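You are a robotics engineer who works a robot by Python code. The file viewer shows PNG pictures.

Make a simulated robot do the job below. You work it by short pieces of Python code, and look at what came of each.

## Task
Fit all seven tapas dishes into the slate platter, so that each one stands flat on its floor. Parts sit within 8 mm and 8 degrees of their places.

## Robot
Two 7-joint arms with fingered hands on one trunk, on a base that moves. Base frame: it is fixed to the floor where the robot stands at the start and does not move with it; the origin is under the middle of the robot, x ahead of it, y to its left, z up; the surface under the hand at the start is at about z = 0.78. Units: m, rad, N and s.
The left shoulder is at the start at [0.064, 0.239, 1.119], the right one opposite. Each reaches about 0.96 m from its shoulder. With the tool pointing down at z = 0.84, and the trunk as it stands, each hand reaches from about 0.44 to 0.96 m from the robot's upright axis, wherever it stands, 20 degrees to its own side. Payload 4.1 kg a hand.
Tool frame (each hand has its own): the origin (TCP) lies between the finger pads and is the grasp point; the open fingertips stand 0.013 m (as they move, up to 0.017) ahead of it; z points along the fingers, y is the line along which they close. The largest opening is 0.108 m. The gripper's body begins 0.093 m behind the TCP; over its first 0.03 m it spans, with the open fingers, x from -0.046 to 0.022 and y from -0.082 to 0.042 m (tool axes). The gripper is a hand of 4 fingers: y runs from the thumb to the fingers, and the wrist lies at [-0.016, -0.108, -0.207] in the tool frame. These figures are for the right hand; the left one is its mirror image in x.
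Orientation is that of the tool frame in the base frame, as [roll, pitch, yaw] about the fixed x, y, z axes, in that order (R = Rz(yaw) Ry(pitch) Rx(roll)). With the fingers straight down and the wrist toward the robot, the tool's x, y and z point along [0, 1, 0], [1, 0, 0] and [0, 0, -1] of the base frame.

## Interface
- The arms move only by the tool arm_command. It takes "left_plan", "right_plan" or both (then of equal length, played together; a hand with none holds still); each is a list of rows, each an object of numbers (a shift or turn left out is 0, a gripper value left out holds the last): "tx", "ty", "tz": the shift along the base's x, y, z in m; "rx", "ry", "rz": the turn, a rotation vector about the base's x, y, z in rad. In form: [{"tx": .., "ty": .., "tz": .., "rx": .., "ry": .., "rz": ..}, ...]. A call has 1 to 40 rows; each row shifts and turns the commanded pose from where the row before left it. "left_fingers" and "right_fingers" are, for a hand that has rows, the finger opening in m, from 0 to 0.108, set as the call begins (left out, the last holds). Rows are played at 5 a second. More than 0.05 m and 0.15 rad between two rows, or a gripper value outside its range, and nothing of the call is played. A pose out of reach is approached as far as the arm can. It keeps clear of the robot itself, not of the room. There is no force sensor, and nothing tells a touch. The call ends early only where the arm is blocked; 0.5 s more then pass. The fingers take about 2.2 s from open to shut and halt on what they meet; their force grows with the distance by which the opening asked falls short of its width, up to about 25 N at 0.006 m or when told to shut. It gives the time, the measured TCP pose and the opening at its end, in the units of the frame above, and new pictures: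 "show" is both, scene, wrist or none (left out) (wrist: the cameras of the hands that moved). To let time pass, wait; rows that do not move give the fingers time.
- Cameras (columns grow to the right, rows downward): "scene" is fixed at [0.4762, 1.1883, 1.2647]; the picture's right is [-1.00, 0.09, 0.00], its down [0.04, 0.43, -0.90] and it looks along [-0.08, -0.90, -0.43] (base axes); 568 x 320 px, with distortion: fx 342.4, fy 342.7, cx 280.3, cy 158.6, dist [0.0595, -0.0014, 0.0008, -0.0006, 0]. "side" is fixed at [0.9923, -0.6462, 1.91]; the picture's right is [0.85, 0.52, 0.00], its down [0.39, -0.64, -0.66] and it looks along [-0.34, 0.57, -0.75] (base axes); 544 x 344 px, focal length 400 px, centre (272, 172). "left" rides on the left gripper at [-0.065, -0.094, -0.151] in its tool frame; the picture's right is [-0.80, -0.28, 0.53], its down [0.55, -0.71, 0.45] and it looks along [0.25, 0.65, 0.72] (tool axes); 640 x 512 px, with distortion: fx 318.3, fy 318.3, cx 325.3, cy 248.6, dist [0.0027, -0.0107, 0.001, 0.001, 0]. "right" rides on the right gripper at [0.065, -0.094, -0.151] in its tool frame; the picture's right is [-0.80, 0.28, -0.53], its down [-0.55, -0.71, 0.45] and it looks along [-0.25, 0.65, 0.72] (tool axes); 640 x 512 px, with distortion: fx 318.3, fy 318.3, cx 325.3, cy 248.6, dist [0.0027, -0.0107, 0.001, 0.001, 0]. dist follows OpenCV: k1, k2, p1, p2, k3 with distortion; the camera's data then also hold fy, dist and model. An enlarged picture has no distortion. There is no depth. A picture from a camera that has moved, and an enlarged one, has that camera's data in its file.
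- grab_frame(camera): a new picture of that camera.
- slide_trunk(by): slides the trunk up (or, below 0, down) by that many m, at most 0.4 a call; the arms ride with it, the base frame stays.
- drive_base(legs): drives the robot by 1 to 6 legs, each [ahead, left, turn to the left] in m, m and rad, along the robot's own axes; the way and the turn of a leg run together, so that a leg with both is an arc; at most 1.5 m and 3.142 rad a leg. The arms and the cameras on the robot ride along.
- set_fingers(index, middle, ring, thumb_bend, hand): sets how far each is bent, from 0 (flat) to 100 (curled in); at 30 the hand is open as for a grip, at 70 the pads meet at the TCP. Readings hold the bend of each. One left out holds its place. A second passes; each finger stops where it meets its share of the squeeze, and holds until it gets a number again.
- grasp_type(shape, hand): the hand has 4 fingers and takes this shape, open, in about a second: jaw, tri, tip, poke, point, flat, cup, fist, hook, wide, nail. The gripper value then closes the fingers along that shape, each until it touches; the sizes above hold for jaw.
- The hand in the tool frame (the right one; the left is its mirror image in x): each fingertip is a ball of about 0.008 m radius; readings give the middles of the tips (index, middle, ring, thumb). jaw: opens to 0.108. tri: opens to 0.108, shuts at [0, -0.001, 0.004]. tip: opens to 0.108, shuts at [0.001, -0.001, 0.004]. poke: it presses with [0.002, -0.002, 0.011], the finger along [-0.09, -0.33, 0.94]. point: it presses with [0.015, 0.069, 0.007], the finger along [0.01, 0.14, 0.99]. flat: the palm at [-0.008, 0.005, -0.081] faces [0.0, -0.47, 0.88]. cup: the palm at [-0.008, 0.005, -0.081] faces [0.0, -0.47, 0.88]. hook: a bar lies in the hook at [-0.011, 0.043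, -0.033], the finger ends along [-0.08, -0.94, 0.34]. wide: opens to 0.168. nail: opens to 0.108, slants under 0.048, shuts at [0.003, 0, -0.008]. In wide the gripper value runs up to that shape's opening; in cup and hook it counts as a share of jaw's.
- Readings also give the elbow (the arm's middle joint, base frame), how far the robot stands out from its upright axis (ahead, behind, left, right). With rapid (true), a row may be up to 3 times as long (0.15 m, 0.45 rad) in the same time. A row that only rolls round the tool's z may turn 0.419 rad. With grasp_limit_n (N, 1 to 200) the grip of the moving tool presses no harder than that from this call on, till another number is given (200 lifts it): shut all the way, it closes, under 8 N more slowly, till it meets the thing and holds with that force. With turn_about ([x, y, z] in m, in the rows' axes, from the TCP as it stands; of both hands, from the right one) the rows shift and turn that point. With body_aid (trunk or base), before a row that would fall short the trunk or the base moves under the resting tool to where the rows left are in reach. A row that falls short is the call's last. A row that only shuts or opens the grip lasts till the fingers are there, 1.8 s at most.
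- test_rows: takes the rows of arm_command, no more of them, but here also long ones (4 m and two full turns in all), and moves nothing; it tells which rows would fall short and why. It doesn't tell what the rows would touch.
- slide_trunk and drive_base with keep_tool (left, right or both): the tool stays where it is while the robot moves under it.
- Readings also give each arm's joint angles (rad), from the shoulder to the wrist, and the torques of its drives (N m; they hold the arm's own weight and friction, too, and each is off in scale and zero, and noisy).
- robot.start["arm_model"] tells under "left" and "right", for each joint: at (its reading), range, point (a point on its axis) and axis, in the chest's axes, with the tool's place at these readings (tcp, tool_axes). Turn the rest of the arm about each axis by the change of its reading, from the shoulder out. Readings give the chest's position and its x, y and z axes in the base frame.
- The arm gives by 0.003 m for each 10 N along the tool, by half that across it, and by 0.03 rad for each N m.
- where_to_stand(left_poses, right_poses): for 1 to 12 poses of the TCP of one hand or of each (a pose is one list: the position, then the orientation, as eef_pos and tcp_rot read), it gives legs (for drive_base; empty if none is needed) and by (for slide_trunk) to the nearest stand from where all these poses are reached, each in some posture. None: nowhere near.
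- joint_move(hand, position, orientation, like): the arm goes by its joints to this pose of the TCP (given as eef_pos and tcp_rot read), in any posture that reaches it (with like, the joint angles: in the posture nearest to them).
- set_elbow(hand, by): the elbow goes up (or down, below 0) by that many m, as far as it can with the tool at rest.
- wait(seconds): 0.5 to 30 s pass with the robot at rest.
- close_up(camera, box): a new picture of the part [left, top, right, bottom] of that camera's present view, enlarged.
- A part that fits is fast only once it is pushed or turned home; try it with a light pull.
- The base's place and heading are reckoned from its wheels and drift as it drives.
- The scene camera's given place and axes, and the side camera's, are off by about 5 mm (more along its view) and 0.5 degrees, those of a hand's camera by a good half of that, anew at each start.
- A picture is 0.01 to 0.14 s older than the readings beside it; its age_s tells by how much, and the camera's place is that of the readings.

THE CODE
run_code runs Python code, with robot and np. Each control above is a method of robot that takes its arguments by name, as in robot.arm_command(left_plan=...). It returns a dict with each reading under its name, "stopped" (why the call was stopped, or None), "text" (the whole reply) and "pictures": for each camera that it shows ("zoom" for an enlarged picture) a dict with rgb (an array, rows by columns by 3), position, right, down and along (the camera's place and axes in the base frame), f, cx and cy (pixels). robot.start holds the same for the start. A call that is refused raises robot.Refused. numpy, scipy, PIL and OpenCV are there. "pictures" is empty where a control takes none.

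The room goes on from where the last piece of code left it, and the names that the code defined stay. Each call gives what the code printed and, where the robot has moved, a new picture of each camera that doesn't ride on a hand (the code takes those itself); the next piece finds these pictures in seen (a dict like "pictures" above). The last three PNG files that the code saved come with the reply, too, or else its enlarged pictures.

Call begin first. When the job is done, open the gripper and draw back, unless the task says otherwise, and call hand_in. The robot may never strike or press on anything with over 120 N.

Request:
begin()

```text
The code runs in /workdir/runs/start0.
clock: 0.0
left_eef_pos: [0.428, 0.521, 1.0065]
left_tcp_rot: [-3.14, 0.002, 1.571]
left_opening: 0.1077
left_shape: jaw
left_bend: [30.0, 30.0, 30.0, 30.0]
left_fingertips: [[-0.0086, 0.0609, 0.0037], [0.0102, 0.0631, 0.0047], [0.0276, 0.0616, 0.0002], [0.0066, -0.0615, 0.0019]]
left_joint angles: [-0.298, 1.306, 0.731, 2.34, 1.36, -1.494, 0.513]
left_joint torques: [5.43, 15.26, 7.55, 0.0, -1.14, 0.65, 0.0]
left_elbow: [0.032, 0.614, 1.0421]
right_eef_pos: [0.5616, -0.0004, 1.0773]
right_tcp_rot: [-3.137, 0.003, 1.571]
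right_opening: 0.1079
right_shape: jaw
right_bend: [30.0, 30.0, 30.0, 30.0]
right_fingertips: [[0.009, 0.061, 0.0038], [-0.0104, 0.0626, 0.0035], [-0.0278, 0.063, 0.0004], [-0.0072, -0.0608, 0.0024]]
right_joint angles: [1.735, 0.766, -1.101, 1.815, -1.881, 1.655, -1.761]
right_joint torques: [23.13, 7.14, 8.24, -2.08, -0.07, -0.19, 0.07]
right_elbow: [0.4401, -0.3517, 1.2533]
trunk travel left (down, up): [-0.625, 0.315]
robot x, y, heading: [0.0004, 0.0024, -0.002]
stands out: [0.644, 0.289, 0.69, 0.413]
chest position: [0.0027, 0.0026, 1.1179]
chest axes: [[1.0, 0.0, -0.003], [0.0, 1.0, -0.0018], [0.003, 0.0018, 1.0]]
at 0 s; pictures: scene, side
```

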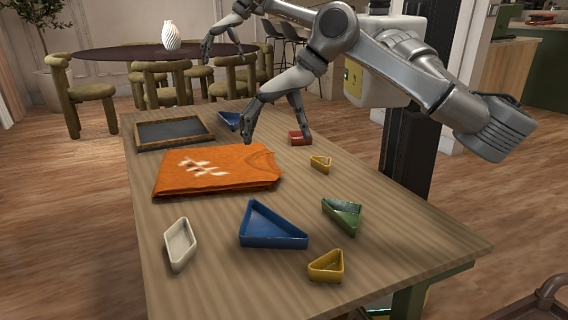

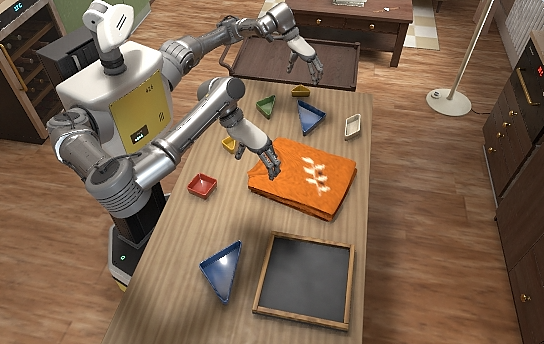

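```python
import numpy as np, cv2, json
from PIL import Image
print(robot.start.keys())
print(robot.start['arm_model'])
for k,v in robot.start['pictures'].items():
    print(k,{a:(b if a!='rgb' else b.shape) for a,b in v.items()})
z1=robot.close_up(camera='side',box=[180,210,370,344])
z2=robot.close_up(camera='side',box=[180,70,380,210])
z3=robot.close_up(camera='scene',box=[140,180,380,300])
for z in (z1,z2,z3):
    print({a:(b if a!='rgb' else b.shape) for a,b in z['pictures']['zoom'].items()})
```

```text
dict_keys(['stopped', 'text', 'clock', 'left_eef_pos', 'left_tcp_rot', 'left_opening', 'left_shape', 'left_bend', 'left_fingertips', 'left_joint angles', 'left_joint torques', 'left_elbow', 'right_eef_pos', 'right_tcp_rot', 'right_opening', 'right_shape', 'right_bend', 'right_fingertips', 'right_joint angles', 'right_joint torques', 'right_elbow', 'trunk travel left (down, up)', 'robot x, y, heading', 'stands out', 'chest position', 'chest axes', 'pictures', 'arm_model'])
{'left': {'at': [-0.2988, 1.30568, 0.73182, 2.34084, 1.35961, -1.49348, 0.51278], 'range': [[-1.15192, 2.96706], [-0.40143, 2.56563], [-2.56563, 2.56563], [0.03491, 2.51327], [-2.86234, 2.86234], [-2.00713, 2.00713], [-3.00197, 3.00197]], 'point': [[0.0666, 0.1636, 0.0008], [0.0602, 0.2369, 0.0018], [0.0422, 0.347, -0.0255], [0.0278, 0.6117, -0.0762], [0.1214, 0.587, -0.0235], [0.3125, 0.5337, 0.1], [0.3458, 0.5338, 0.0563]], 'axis': [[0.0009, -0.9548, -0.2972], [0.9565, 0.0875, -0.2782], [0.1569, -0.9585, 0.238], [0.4563, -0.1434, -0.8782], [-0.738, 0.4904, -0.4635], [-0.3904, -0.8706, -0.2995], [-0.6058, -0.002, 0.7956]], 'slides': [False, False, False, False, False, False, False], 'tcp': [0.4218, 0.518, -0.1064], 'tool_axes': [[0.0, 1.0, 0.0025], [1.0, 0.0, 0.005], [0.005, 0.0025, -1.0]]}, 'right':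 {'at': [1.73451, 0.7655, -1.10078, 1.81444, -1.88059, 1.65457, -1.76034], 'range': [[-1.15192, 2.96706], [-0.40143, 2.56563], [-2.56563, 2.56563], [0.03491, 2.51327], [-2.86234, 2.86234], [-2.00713, 2.00713], [-3.00197, 3.00197]], 'point': [[0.0666, -0.1677, 0.0002], [0.088, -0.2338, 0.0243], [0.1892, -0.2782, 0.0557], [0.4353, -0.353, 0.1372], [0.4751, -0.2545, 0.1668], [0.4463, -0.0226, 0.1691], [0.4796, -0.0225, 0.1254]], 'axis': [[-0.0009, -0.9559, 0.2938], [0.1658, -0.2899, -0.9426], [0.8808, -0.3863, 0.2737], [-0.3487, -0.1382, 0.927], [0.0983, 0.9782, 0.1828], [-0.7814, 0.1896, -0.5946], [0.6059, 0.0022, -0.7956]], 'slides': [False, False, False, False, False, False, False], 'tcp': [0.5555, -0.0058, -0.0372], 'tool_axes': [[-0.0004, 1.0, 0.0025], [1.0, 0.0003, 0.0051], [0.0051, 0.0025, -1.0]]}}
scene {'position': array([0.4762, 1.1883, 1.2647]), 'right': array([-0.9962,  0.0875,  0.    ]), 'down': array([ 0.0375,  0.4266, -0.9037]), 'along': array([-0.0791, -0.9002, -0.4283]), 'f': 342.4, 'cx': 280.3, 'cy': 158.6, 'fy': 342.7, 'dist': array([ 0.0595, -0.0014,  0.0008, -0.0006,  0.    ]), 'model': 'radial', 'age_s': 0.098, 'rgb': (320, 568, 3)}
right {'position': array([0.4693, 0.0632, 1.2276]), 'right': array([ 0.2837, -0.7972,  0.5328]), 'down': array([-0.7056, -0.5499, -0.4469]), 'along': array([ 0.6492, -0.2491, -0.7186]), 'f': 318.3, 'cx': 325.3, 'cy': 248.6, 'fy': 318.3, 'dist': array([ 0.0027, -0.0107,  0.001 ,  0.001 ,  0.    ]), 'model': 'radial', 'age_s': 0.028, 'rgb': (512, 640, 3)}
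left {'position': array([0.3347, 0.4557, 1.1577]), 'right': array([-0.2834, -0.7986, -0.5311]), 'down': array([-0.7055,  0.5487, -0.4485]), 'along': array([ 0.6496,  0.2475, -0.7189]), 'f': 318.3, 'cx': 325.3, 'cy': 248.6, 'fy': 318.3, 'dist': array([ 0.0027, -0.0107,  0.001 ,  0.001 ,  0.    ]), 'model': 'radial', 'age_s': 0.034, 'rgb': (512, 640, 3)}
side {'position': array([ 0.9923, -0.6462,  1.91  ]), 'right': array([0.8549, 0.5187, 0.    ]), 'down': array([ 0.3875, -0.6386, -0.6648]), 'along': array([-0.3449,  0.5684, -0.747 ]), 'f': 400.1, 'cx': 272.0, 'cy': 172.0, 'age_s': 0.079, 'rgb': (344, 544, 3)}
{'position': array([ 0.9923, -0.6462,  1.91  ]), 'right': array([0.8549, 0.5187, 0.    ]), 'down': array([ 0.3875, -0.6386, -0.6648]), 'along': array([-0.3449,  0.5684, -0.747 ]), 'f': 1027.2, 'cx': 264.3, 'cy': -97.6, 'age_s': 0.079, 'rgb': (344, 544, 3)}
{'position': array([ 0.9923, -0.6462,  1.91  ]), 'right': array([0.8549, 0.5187, 0.    ]), 'down': array([ 0.3875, -0.6386, -0.6648]), 'along': array([-0.3449,  0.5684, -0.747 ]), 'f': 983.2, 'cx': 252.3, 'cy': 250.6, 'age_s': 0.079, 'rgb': (344, 544, 3)}
{'position': array([0.4762, 1.1883, 1.2647]), 'right': array([-0.9962,  0.0875,  0.    ]), 'down': array([ 0.0375,  0.4266, -0.9037]), 'along': array([-0.0791, -0.9002, -0.4283]), 'f': 817.2, 'cx': 331.1, 'cy': -32.5, 'age_s': 0.098, 'rgb': (319, 568, 3)}
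at 0 s; pictures: 002_zoom.png, 003_zoom.png, 004_zoom.png
```

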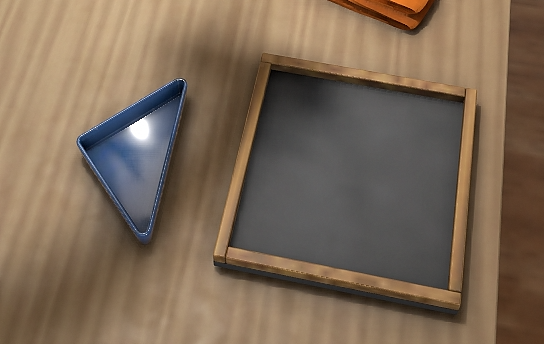

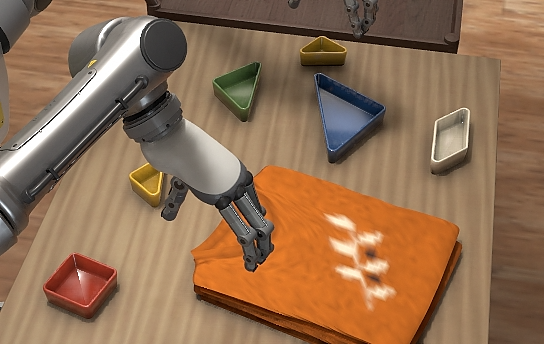

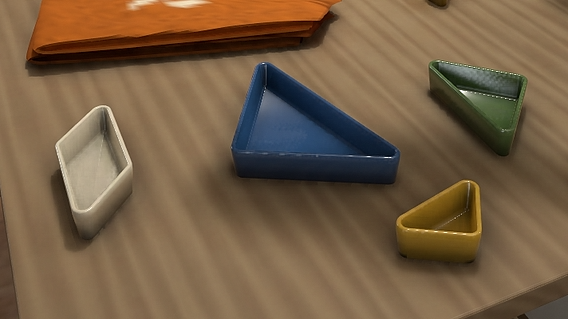

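```python
from scipy.spatial.transform import Rotation as Rot
def save(p,name,scale=1):
    im=Image.fromarray(p['rgb'] if isinstance(p,dict) else p)
    if scale!=1: im=im.resize((int(im.width*scale),int(im.height*scale)),Image.LANCZOS)
    im.save(name)
def Kof(p): return np.array([[p['f'],0,p['cx']],[0,p.get('fy',p['f']),p['cy']],[0,0,1.]])
def Dof(p): return np.array(p.get('dist',np.zeros(5)),float)
def Rof(p):
    M=np.array([p['right'],p['down'],p['along']],float)
    u,s,vt=np.linalg.svd(M); return u@vt
def ray(p,uv):
    uv=np.array(uv,float).reshape(-1,1,2)
    n=cv2.undistortPoints(uv,Kof(p),Dof(p)).reshape(-1,2)
    return np.c_[n,np.ones(len(n))]@Rof(p)
def back(p,uv,z):
    d=ray(p,uv); t=(z-p['position'][2])/d[:,2]
    return p['position']+d*t[:,None]
def proj(p,X):
    X=np.array(X,float).reshape(-1,3)
    c=(X-p['position'])@Rof(p).T
    return cv2.projectPoints(c,np.zeros(3),np.zeros(3),Kof(p),Dof(p))[0].reshape(-1,2)
def ortho(p,x0,x1,y0,y1,z,res=0.001):
    # picture: up=+x, left=+y
    xs=np.arange(x1,x0,-res); ys=np.arange(y1,y0,-res)
    X,Y=np.meshgrid(xs,ys,indexing='ij')
    P=np.c_[X.ravel(),Y.ravel(),np.full(X.size,z)]
    c=(P-p['position'])@Rof(p).T
    xn=c[:,0]/c[:,2]; yn=c[:,1]/c[:,2]; D=Dof(p); K=Kof(p)
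    r2=xn*xn+yn*yn; f=1+D[0]*r2+D[1]*r2*r2
    xd=xn*f+2*D[2]*xn*yn+D[3]*(r2+2*xn*xn); yd=yn*f+D[2]*(r2+2*yn*yn)+2*D[3]*xn*yn
    u=K[0,0]*xd+K[0,2]; v=K[1,1]*yd+K[1,2]
    bad=(c[:,2]<0.01)|(r2>3)
    u[bad]=-10; v[bad]=-10
    return cv2.remap(p['rgb'],u.reshape(X.shape).astype(np.float32),v.reshape(X.shape).astype(np.float32),cv2.INTER_CUBIC)
def grid(img,x1,y1,res,step=0.05):
    img=img.copy(); H,W=img.shape[:2]
    ov=img.copy()
    for x in np.arange(np.floor(x1/step)*step,x1-H*res,-step):
        r=int(round((x1-x)/res)); cv2.line(ov,(0,r),(W,r),(255,255,255),1); cv2.putText(img,'%.2f'%x,(0,r-2),0,0.4,(0,255,0),1); cv2.putText(ov,'%.2f'%x,(0,r-2),0,0.4,(0,255,0),1)
    for y in np.arange(np.floor(y1/step)*step,y1-W*res,-step):
        c=int(round((y1-y)/res)); cv2.line(ov,(c,0),(c,H),(255,255,255),1); cv2.putText(img,'%.2f'%y,(c+2,10),0,0.4,(0,255,0),1); cv2.putText(ov,'%.2f'%y,(c+2,10),0,0.4,(0,255,0),1)
    return cv2.addWeighted(img,0.75,ov,0.25,0)
S0=robot.start['pictures']
save(S0['left'],'l.png'); save(S0['right'],'r.png')
save(grid(ortho(S0['side'],0.1,0.95,-0.6,0.8,0.80,0.001),0.95,0.8,0.001,0.1),'o.png')
```

```text
at 0 s; pictures: l.png, r.png, o.png
```

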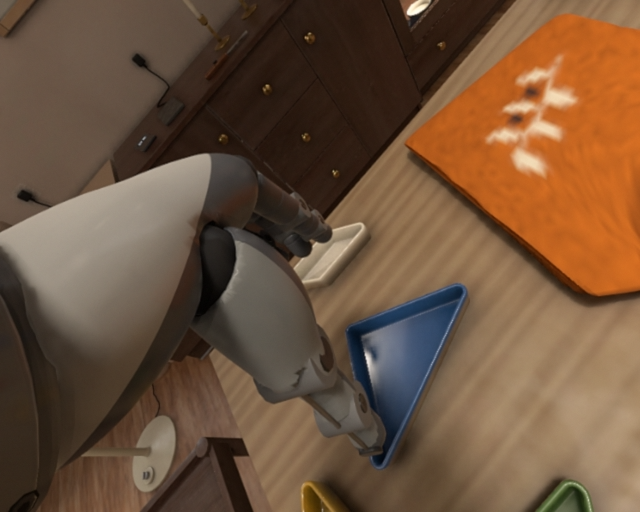

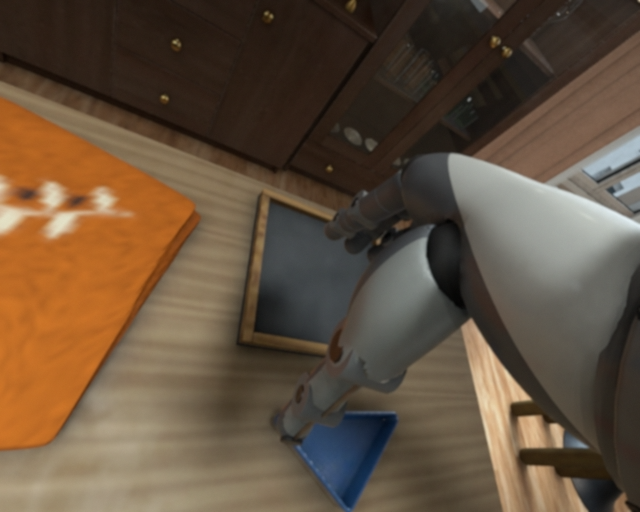

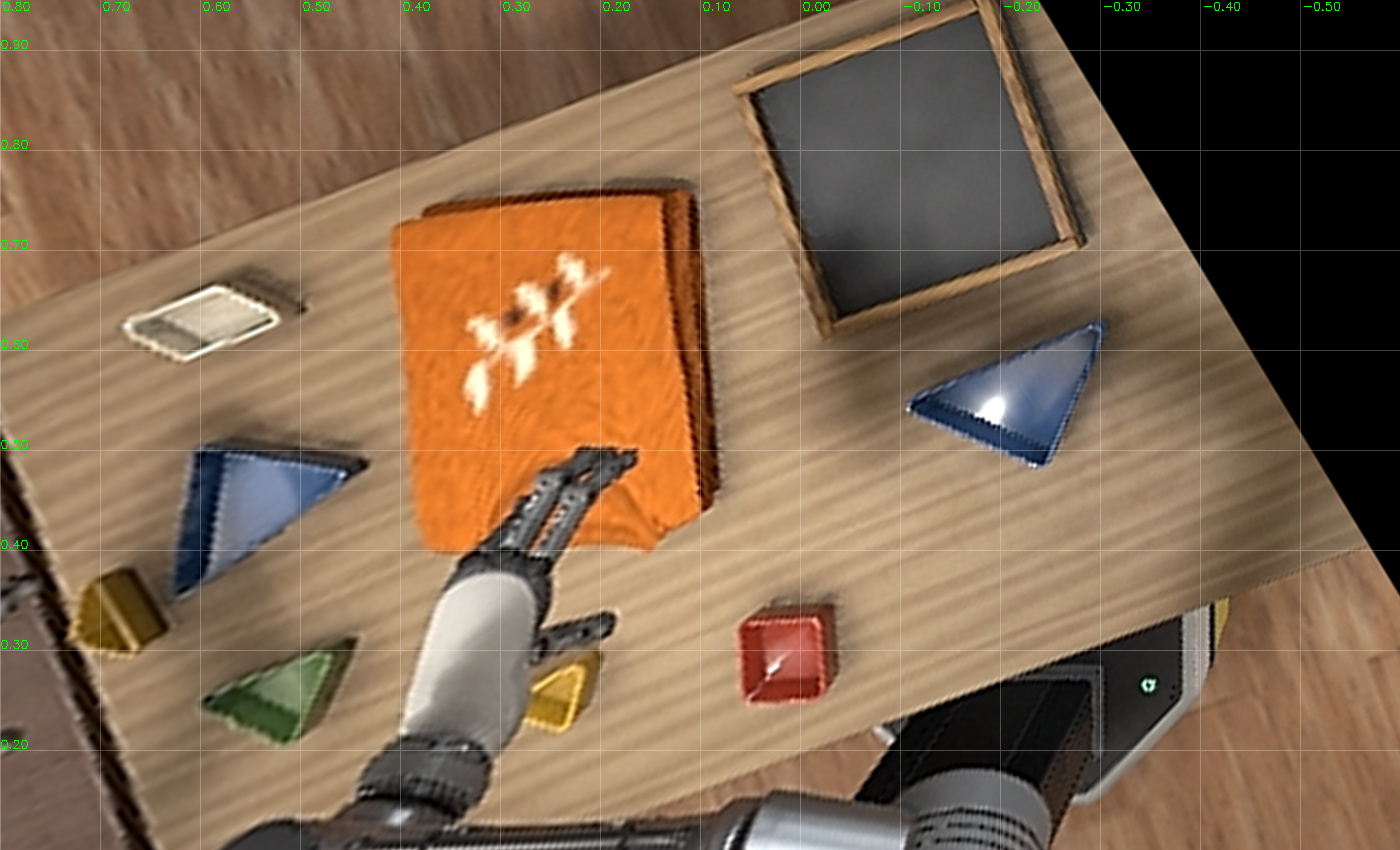

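```python
import time,datetime
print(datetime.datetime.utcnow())
def zoom(cam,box):
    return robot.close_up(camera=cam,box=[int(b) for b in box])['pictures']['zoom']
a=zoom('left',[320,270,500,480]); b=zoom('right',[220,170,420,370]); c=zoom('scene',[120,100,260,170])
for z in (a,b,c): print({k:(v if k!='rgb' else v.shape) for k,v in z.items()})
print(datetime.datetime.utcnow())
print(robot.start['text'])
```

```text
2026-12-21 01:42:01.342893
{'position': array([0.3347, 0.4557, 1.1577]), 'right': array([-0.2834, -0.7986, -0.5311]), 'down': array([-0.7055,  0.5487, -0.4485]), 'along': array([ 0.6496,  0.2475, -0.7189]), 'f': 774.6, 'cx': 113.7, 'cy': -51.9, 'age_s': 0.034, 'rgb': (512, 640, 3)}
{'position': array([0.4693, 0.0632, 1.2276]), 'right': array([ 0.2837, -0.7972,  0.5328]), 'down': array([-0.7056, -0.5499, -0.4469]), 'along': array([ 0.6492, -0.2491, -0.7186]), 'f': 814.8, 'cx': 333.9, 'cy': 201.3, 'age_s': 0.028, 'rgb': (512, 640, 3)}
{'position': array([0.4762, 1.1883, 1.2647]), 'right': array([-0.9962,  0.0875,  0.    ]), 'down': array([ 0.0375,  0.4266, -0.9037]), 'along': array([-0.0791, -0.9002, -0.4283]), 'f': 1410.4, 'cx': 651.5, 'cy': 256.4, 'age_s': 0.098, 'rgb': (319, 568, 3)}
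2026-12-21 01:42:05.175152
clock: 0.0
left_eef_pos: [0.428, 0.521, 1.0065]
left_tcp_rot: [-3.14, 0.002, 1.571]
left_opening: 0.1077
left_shape: jaw
left_bend: [30.0, 30.0, 30.0, 30.0]
left_fingertips: [[-0.0086, 0.0609, 0.0037], [0.0102, 0.0631, 0.0047], [0.0276, 0.0616, 0.0002], [0.0066, -0.0615, 0.0019]]
left_joint angles: [-0.298, 1.306, 0.731, 2.34, 1.36, -1.494, 0.513]
left_joint torques: [5.43, 15.26, 7.55, 0.0, -1.14, 0.65, 0.0]
left_elbow: [0.032, 0.614, 1.0421]
right_eef_pos: [0.5616, -0.0004, 1.0773]
right_tcp_rot: [-3.137, 0.003, 1.571]
right_opening: 0.1079
right_shape: jaw
right_bend: [30.0, 30.0, 30.0, 30.0]
right_fingertips: [[0.009, 0.061, 0.0038], [-0.0104, 0.0626, 0.0035], [-0.0278, 0.063, 0.0004], [-0.0072, -0.0608, 0.0024]]
right_joint angles: [1.735, 0.766, -1.101, 1.815, -1.881, 1.655, -1.761]
right_joint torques: [23.13, 7.14, 8.24, -2.08, -0.07, -0.19, 0.07]
right_elbow: [0.4401, -0.3517, 1.2533]
trunk travel left (down, up): [-0.625, 0.315]
robot x, y, heading: [0.0004, 0.0024, -0.002]
stands out: [0.644, 0.289, 0.69, 0.413]
chest position: [0.0027, 0.0026, 1.1179]
chest axes: [[1.0, 0.0, -0.003], [0.0, 1.0, -0.0018], [0.003, 0.0018, 1.0]]
at 0 s; pictures: 005_zoom.png, 006_zoom.png, 007_zoom.png
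```

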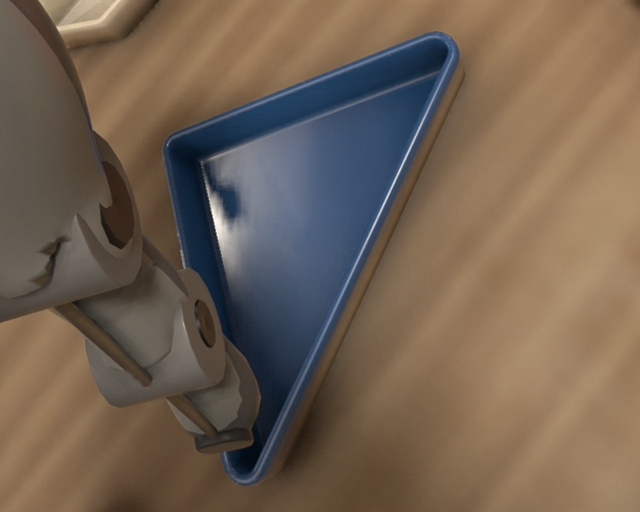

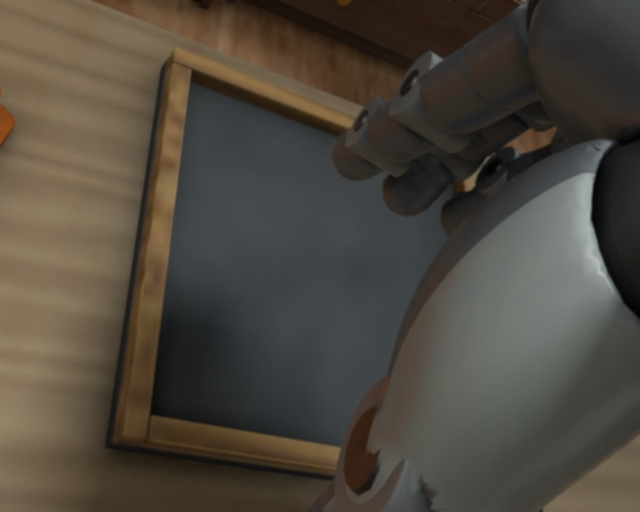

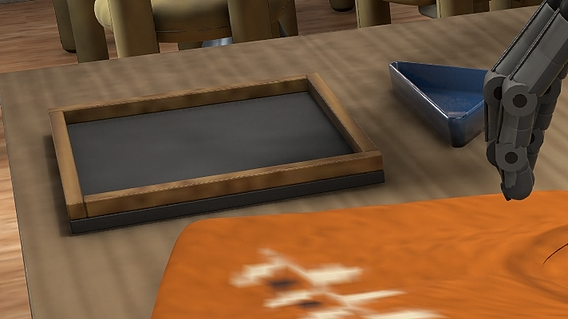

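```python
import pickle
st=dict(robot.start)
def upd(r):
    global st
    for k,v in r.items():
        if k not in('pictures',): st[k]=v
    if r.get('stopped'): print('STOPPED:',r['stopped'])
    return r
def pose(h):
    return np.array(st[h+'_eef_pos'],float),Rot.from_euler('xyz',st[h+'_tcp_rot']).as_matrix()
def Rdown(a,tilt=0,roll=0):
    # a: heading (deg) of tool y in base xy ; tilt: about tool x ; roll: about tool y
    R0=np.array([[0,1,0],[1,0,0],[0,0,-1.]]).T
    return Rot.from_euler('z',a,degrees=True).as_matrix()@R0@Rot.from_euler('x',tilt,degrees=True).as_matrix()@Rot.from_euler('y',roll,degrees=True).as_matrix()
def rows_between(p0,R0,p1,R1,step=0.04,rstep=0.12,nmin=1):
    dp=np.array(p1,float)-p0; rv=Rot.from_matrix(R1@R0.T).as_rotvec()
    n=max(nmin,int(np.ceil(np.linalg.norm(dp)/step)),int(np.ceil(np.linalg.norm(rv)/rstep)))
    return [dict(tx=float(dp[0]/n),ty=float(dp[1]/n),tz=float(dp[2]/n),rx=float(rv[0]/n),ry=float(rv[1]/n),rz=float(rv[2]/n)) for _ in range(n)]
def test(h,p,R=None):
    p0,R0=pose(h); R=R0 if R is None else R
    return robot.test_rows(**{h+'_plan':rows_between(p0,R0,p,R)})['text']
def move(h,p,R=None,step=0.04,rstep=0.12,quiet=False,**kw):
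    p0,R0=pose(h); R=R0 if R is None else R
    rows=rows_between(p0,R0,p,R,step,rstep)
    for i in range(0,len(rows),40):
        r=upd(robot.arm_command(**{h+'_plan':rows[i:i+40]},**kw))
        if r.get('stopped'): break
    p1,R1=pose(h)
    if not quiet: print(h,'at',p1.round(4),'err mm',((p1-p)*1000).round(1),'rot deg',np.degrees(Rot.from_matrix(R1@R.T).as_rotvec()).round(2),'open',st[h+'_opening'])
    return r
shots=[]
def grab(cam,tag=None):
    r=robot.grab_frame(camera=cam); upd(r); p=r['pictures'][cam]; p['cam']=cam; p['tag']=tag
    if cam in('left','right'): p['tcp']=pose(cam)
    return p
AM=robot.start['arm_model']
def chest():
    return np.array(st['chest position']),np.array(st['chest axes']).T
def fk(h,q,pts=False):
    m=AM[h]; R=np.eye(3); t=np.zeros(3); P=[];A=[]
    for i in range(7):
        a=np.array(m['axis'][i]); a=a/np.linalg.norm(a); pt=np.array(m['point'][i])
        P.append(R@pt+t); A.append(R@a)
        Ri=Rot.from_rotvec(a*(q[i]-m['at'][i])).as_matrix()
        t=R@(pt-Ri@pt)+t; R=R@Ri
    p=R@np.array(m['tcp'])+t; Rt=R@np.array(m['tool_axes']).T
    return (p,Rt,np.array(P),np.array(A)) if pts else (p,Rt)
for h in('left','right'):
    c,Rc=chest(); p,R=fk(h,st[h+'_joint angles']); print(Rc@p+c,st[h+'_eef_pos'], (Rc.T@p+c))
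print(test('left',[0.52,0.60,1.0],Rdown(0)))
print(test('left',[0.35,0.66,1.0],Rdown(20)))
r=robot.grab_frame(camera='left'); print(r.keys()); print(r['text'])
```

```text
[0.42428742 0.52049185 1.0092293 ] [0.428, 0.521, 1.0065] [0.42492626 0.52087515 1.01362584]
[ 0.55812062 -0.00355988  1.07921875] [0.5616, -0.0004, 1.0773] [ 0.55834277 -0.00342659  1.08253   ]
every row is in reach
left fingertips at the last pose, as now bent (base frame): [[0.58, 0.59, 0.998], [0.581, 0.609, 0.998], [0.581, 0.627, 1.002], [0.458, 0.606, 1.0]]
every row is in reach
left fingertips at the last pose, as now bent (base frame): [[0.409, 0.672, 0.998], [0.404, 0.69, 0.998], [0.397, 0.707, 1.002], [0.289, 0.646, 1.0]]
dict_keys(['stopped', 'text', 'taken', 'pictures'])
taken
at 0 s; pictures: scene, side
```

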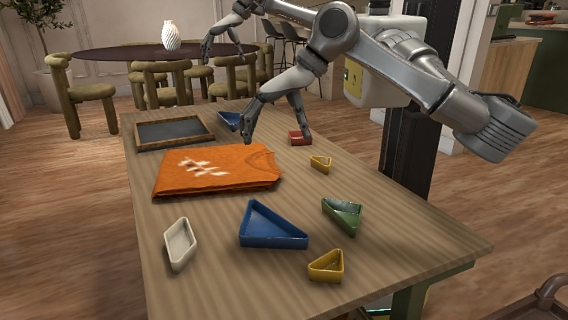

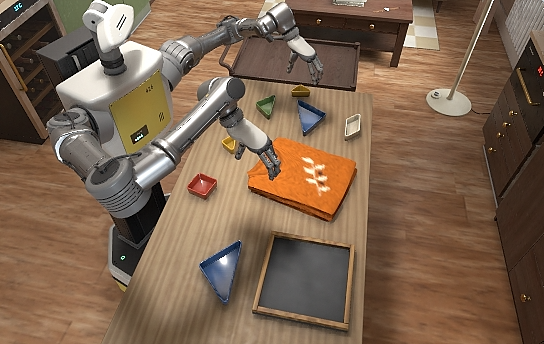

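```python
def look(cam,X,rad,tag=None,full=None):
    p=full if full is not None else grab(cam,tag)
    X=np.array(X,float); uv=proj(p,X)[0]
    ang=np.linspace(0,2*np.pi,16)
    q=proj(p,X+rad*np.c_[np.cos(ang),np.sin(ang),0*ang])
    H,W=p['rgb'].shape[:2]
    box=[max(0,q[:,0].min()),max(0,q[:,1].min()),min(W,q[:,0].max()),min(H,q[:,1].max())]
    z=zoom(cam,box); z['cam']=cam; z['tag']=tag
    if 'tcp' in p: z['tcp']=p['tcp']
    z['base']=st['robot x, y, heading']
    shots.append(z); return z
move('left',[0.63,0.66,0.97],Rdown(0))
p=grab('left'); save(p,'a.png')
z=look('left',[0.63,0.585,0.80],0.09,'W',p); save(z,'b.png')
z=look('left',[0.45,0.55,0.80],0.12,'B2',p); save(z,'c.png')
```

```text
left at [0.6306 0.6592 0.9681] err mm [ 0.6 -0.8 -1.9] rot deg [-0.29  0.55 -0.05] open 0.1077
at 2 s; pictures: scene, side, a.png, b.png, c.png
```

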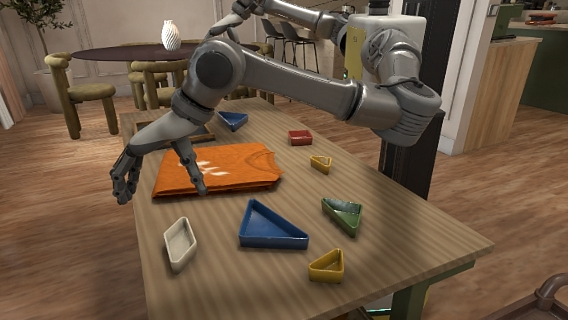

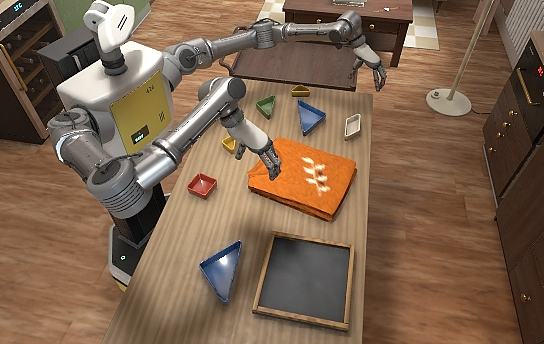

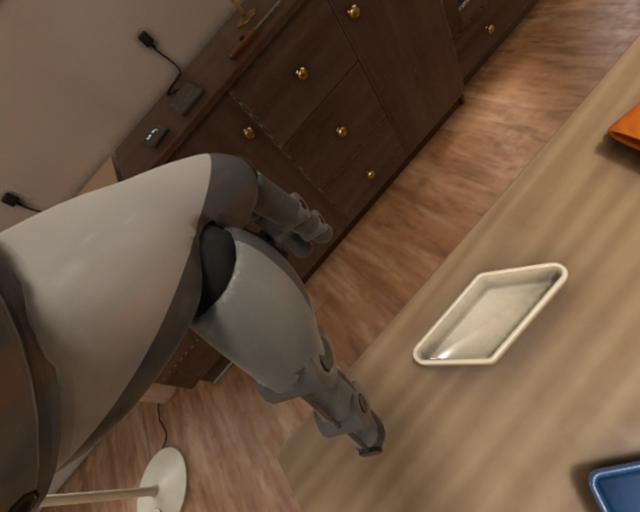

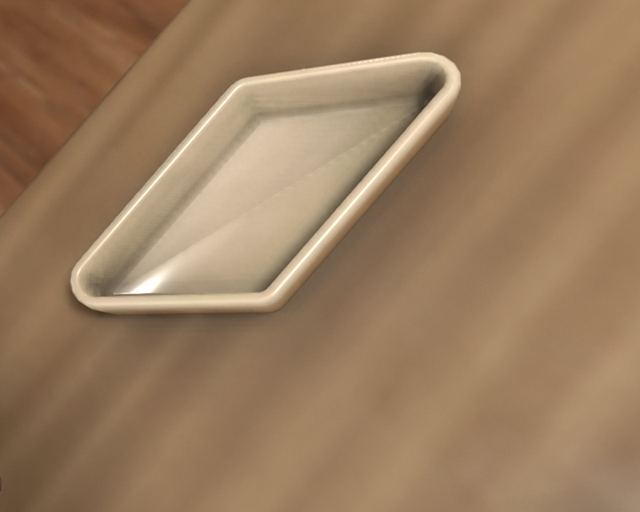

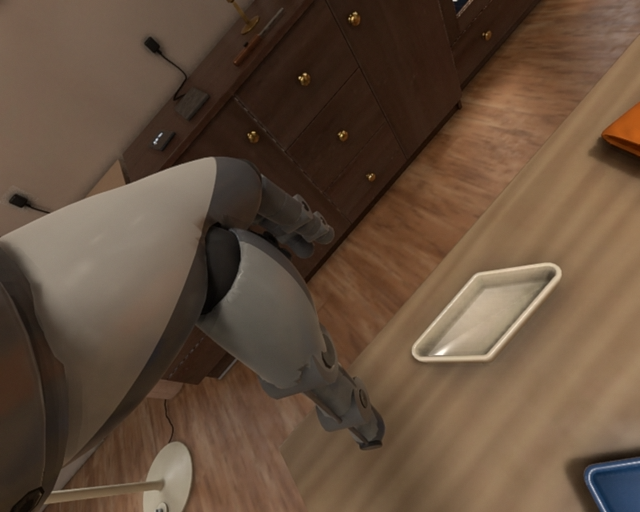

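```python
shots.pop()
OBJ0={'W':([0.63,0.59],0.09),'B2':([0.45,0.55],0.125),'Y2':([0.335,0.675],0.065),'G':([0.265,0.51],0.09),'Y1':([0.26,0.235],0.065),'S':([0.295,0.015],0.07),'B1':([0.555,-0.21],0.125),'P':([0.785,-0.11],0.2)}
def survey(cam,names,OBJ=OBJ0):
    p=grab(cam); out=[]
    for n in names:
        c,r=OBJ[n]; uv=proj(p,[c[0],c[1],0.80])[0]
        if 10<uv[0]<630 and 10<uv[1]<500:
            z=look(cam,[c[0],c[1],0.80],r,n,p); out.append(n)
    print('took',out); return p
def montage(ims,cols=3,sc=0.6):
    ims=[cv2.resize(i['rgb'] if isinstance(i,dict) else i,(int(640*sc),int(512*sc)),interpolation=cv2.INTER_AREA) for i in ims]
    while len(ims)%cols: ims.append(ims[0]*0)
    return np.vstack([np.hstack(ims[i:i+cols]) for i in range(0,len(ims),cols)])
F=[]
for pos,R in [([0.50,0.66,1.0],Rdown(0)),([0.40,0.70,1.0],Rdown(45)),([0.30,0.76,0.98],Rdown(30)),([0.30,0.62,0.98],Rdown(30))]:
    t=test('left',pos,R)
    if not t.startswith('every'): print(t); continue
    move('left',pos,R); F.append(survey('left',['W','B2','Y2','G','Y1']))
save(montage(F,2,0.9),'a.png')
```

```text
left at [0.4999 0.6627 1.0018] err mm [-0.1  2.7  1.8] rot deg [ 0.52 -0.43  0.01] open 0.1077
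took ['W', 'B2']
left at [0.3983 0.698  1.0014] err mm [-1.7 -2.   1.4] rot deg [ 0.19 -0.51  0.05] open 0.1077
took ['W', 'Y2']
left at [0.3011 0.76   0.9825] err mm [1.1 0.  2.5] rot deg [ 0.02 -0.03 -0.31] open 0.1077
took ['W', 'Y2']
left at [0.2995 0.6188 0.9768] err mm [-0.5 -1.2 -3.2] rot deg [0.36 0.52 0.38] open 0.1077
took ['W', 'B2', 'Y2', 'G']
at 8 s; pictures: scene, side, a.png
```

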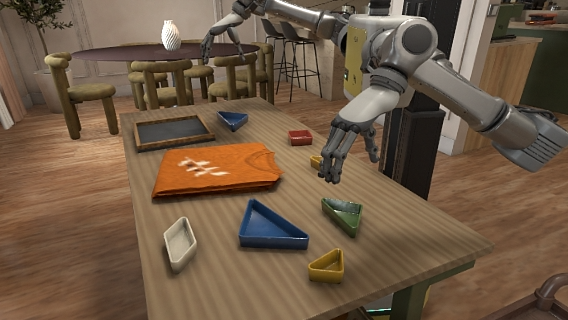

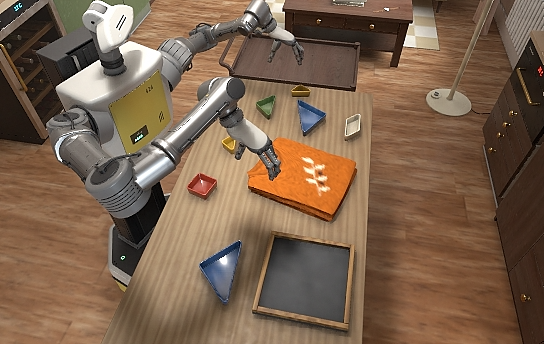

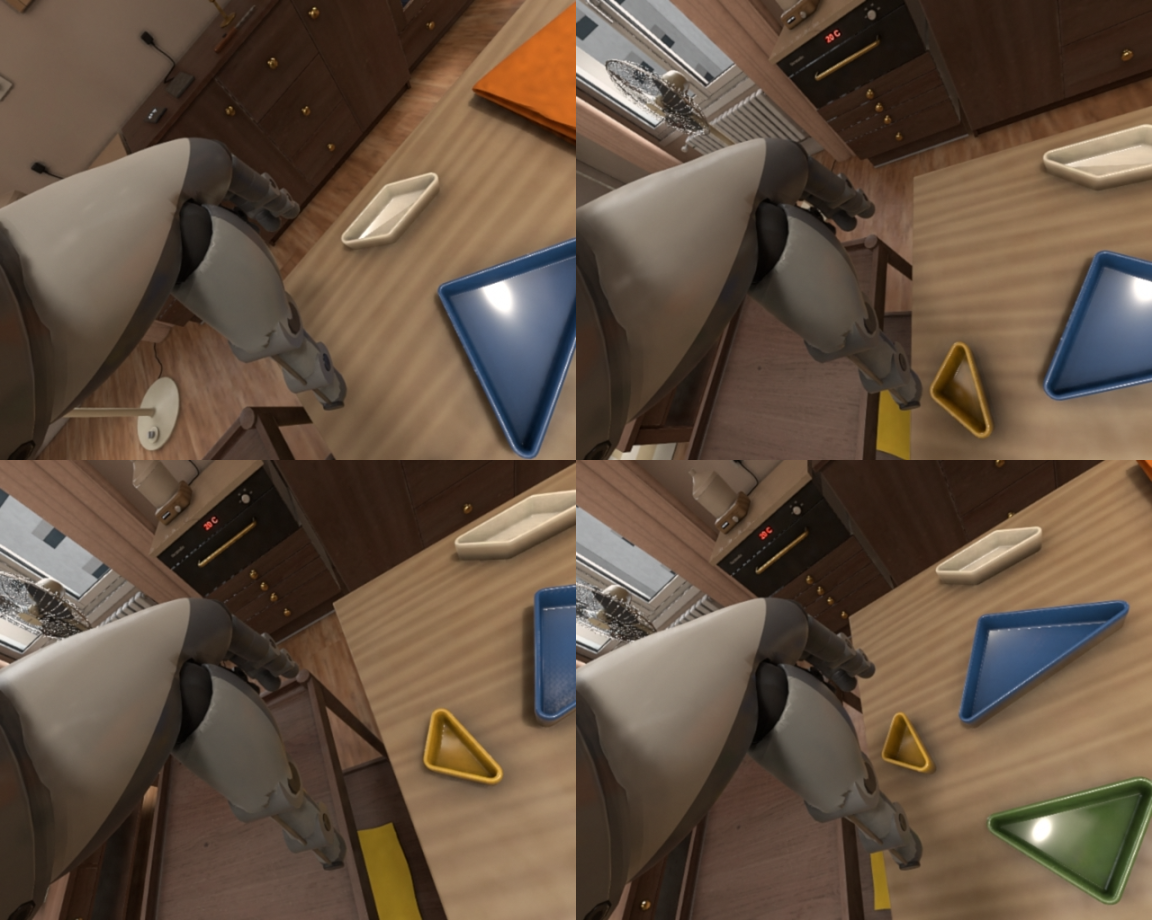

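```python
def orth_c(p,c,rad,z,res=0.0005,step=0.02):
    return grid(ortho(p,c[0]-rad,c[0]+rad,c[1]-rad,c[1]+rad,z,res),c[0]+rad,c[1]+rad,res,step)
def tile(ims,cols):
    h=max(i.shape[0] for i in ims); w=max(i.shape[1] for i in ims)
    ims=[np.pad(i,((0,h-i.shape[0]+2),(0,w-i.shape[1]+2),(0,0))) for i in ims]
    while len(ims)%cols: ims.append(ims[0]*0)
    return np.vstack([np.hstack(ims[i:i+cols]) for i in range(0,len(ims),cols)])
W=[s for s in shots if s['tag']=='W']
save(tile([orth_c(s,[0.63,0.59],0.09,0.81,0.0004) for s in W],3),'a.png')
B=[s for s in shots if s['tag']=='B2']+[S0['left']]
save(tile([orth_c(s,[0.44,0.53],0.12,0.81,0.0005) for s in B],3),'b.png')
Y=[s for s in shots if s['tag']=='Y2']
save(tile([orth_c(s,[0.335,0.675],0.06,0.81,0.0003) for s in Y],3),'c.png')
```

```text
at 8 s; pictures: a.png, b.png, c.png
```

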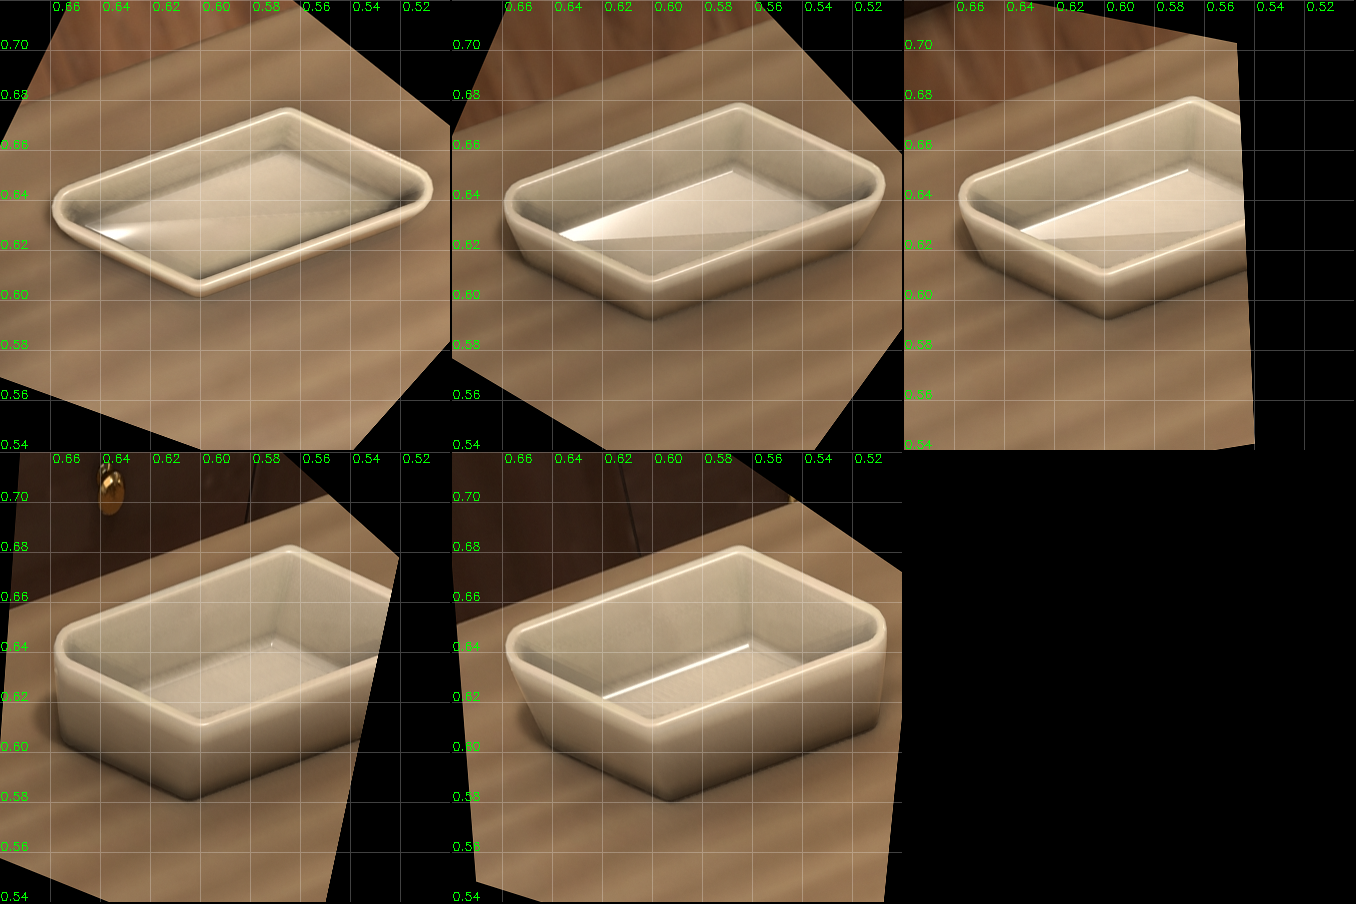

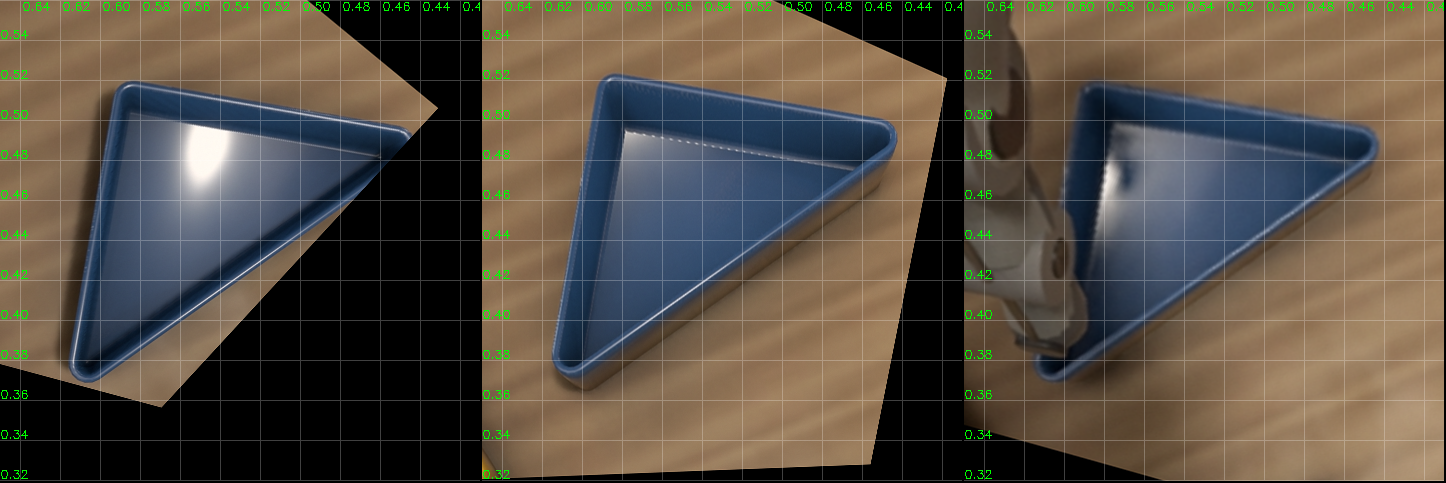

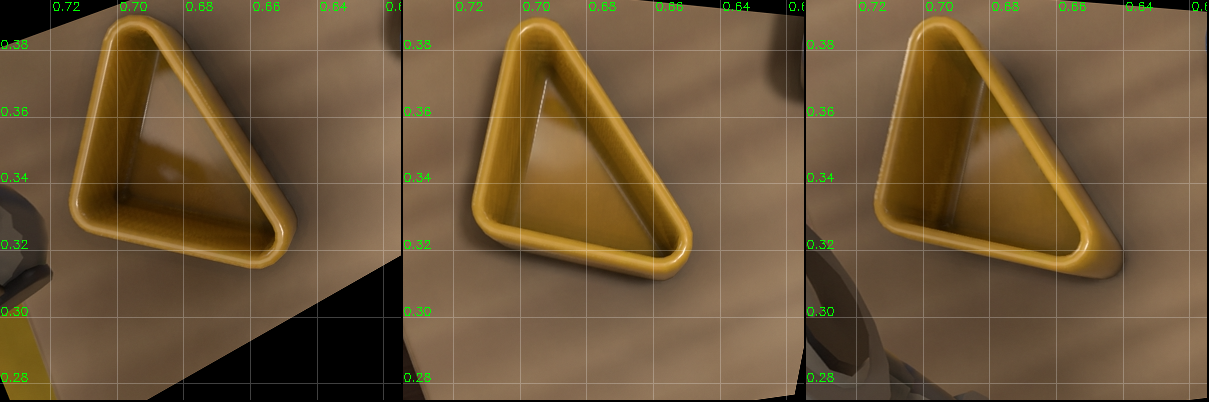

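```python
F=[]
for pos,R in [([0.74,-0.22,1.08],Rdown(0)),([0.70,-0.30,1.02],Rdown(-30)),([0.56,-0.30,1.02],Rdown(0)),([0.55,-0.33,1.0],Rdown(-40))]:
    t=test('right',pos,R)
    if not t.startswith('every'): print(t); continue
    move('right',pos,R); F.append(survey('right',['P','B1','S']))
save(montage(F,2,0.9),'a.png')
save(tile([orth_c(s,[0.785,-0.11],0.19,0.805,0.0006,0.05) for s in shots if s['tag']=='P'],2),'b.png')
```

```text
right at [ 0.739  -0.2218  1.0794] err mm [-1.  -1.8 -0.6] rot deg [-0.06  0.32  0.18] open 0.1079
took ['P']
right at [ 0.6991 -0.2992  1.0219] err mm [-0.9  0.8  1.9] rot deg [-0.01 -0.7  -0.07] open 0.1079
took []
right at [ 0.562  -0.2994  1.0197] err mm [ 2.   0.6 -0.3] rot deg [-0.34 -0.38 -0.33] open 0.1079
took ['P', 'B1']
right at [ 0.5475 -0.3306  1.0019] err mm [-2.5 -0.6  1.9] rot deg [0.32 0.38 0.08] open 0.1079
took ['B1']
at 15 s; pictures: scene, side, a.png, b.png
```

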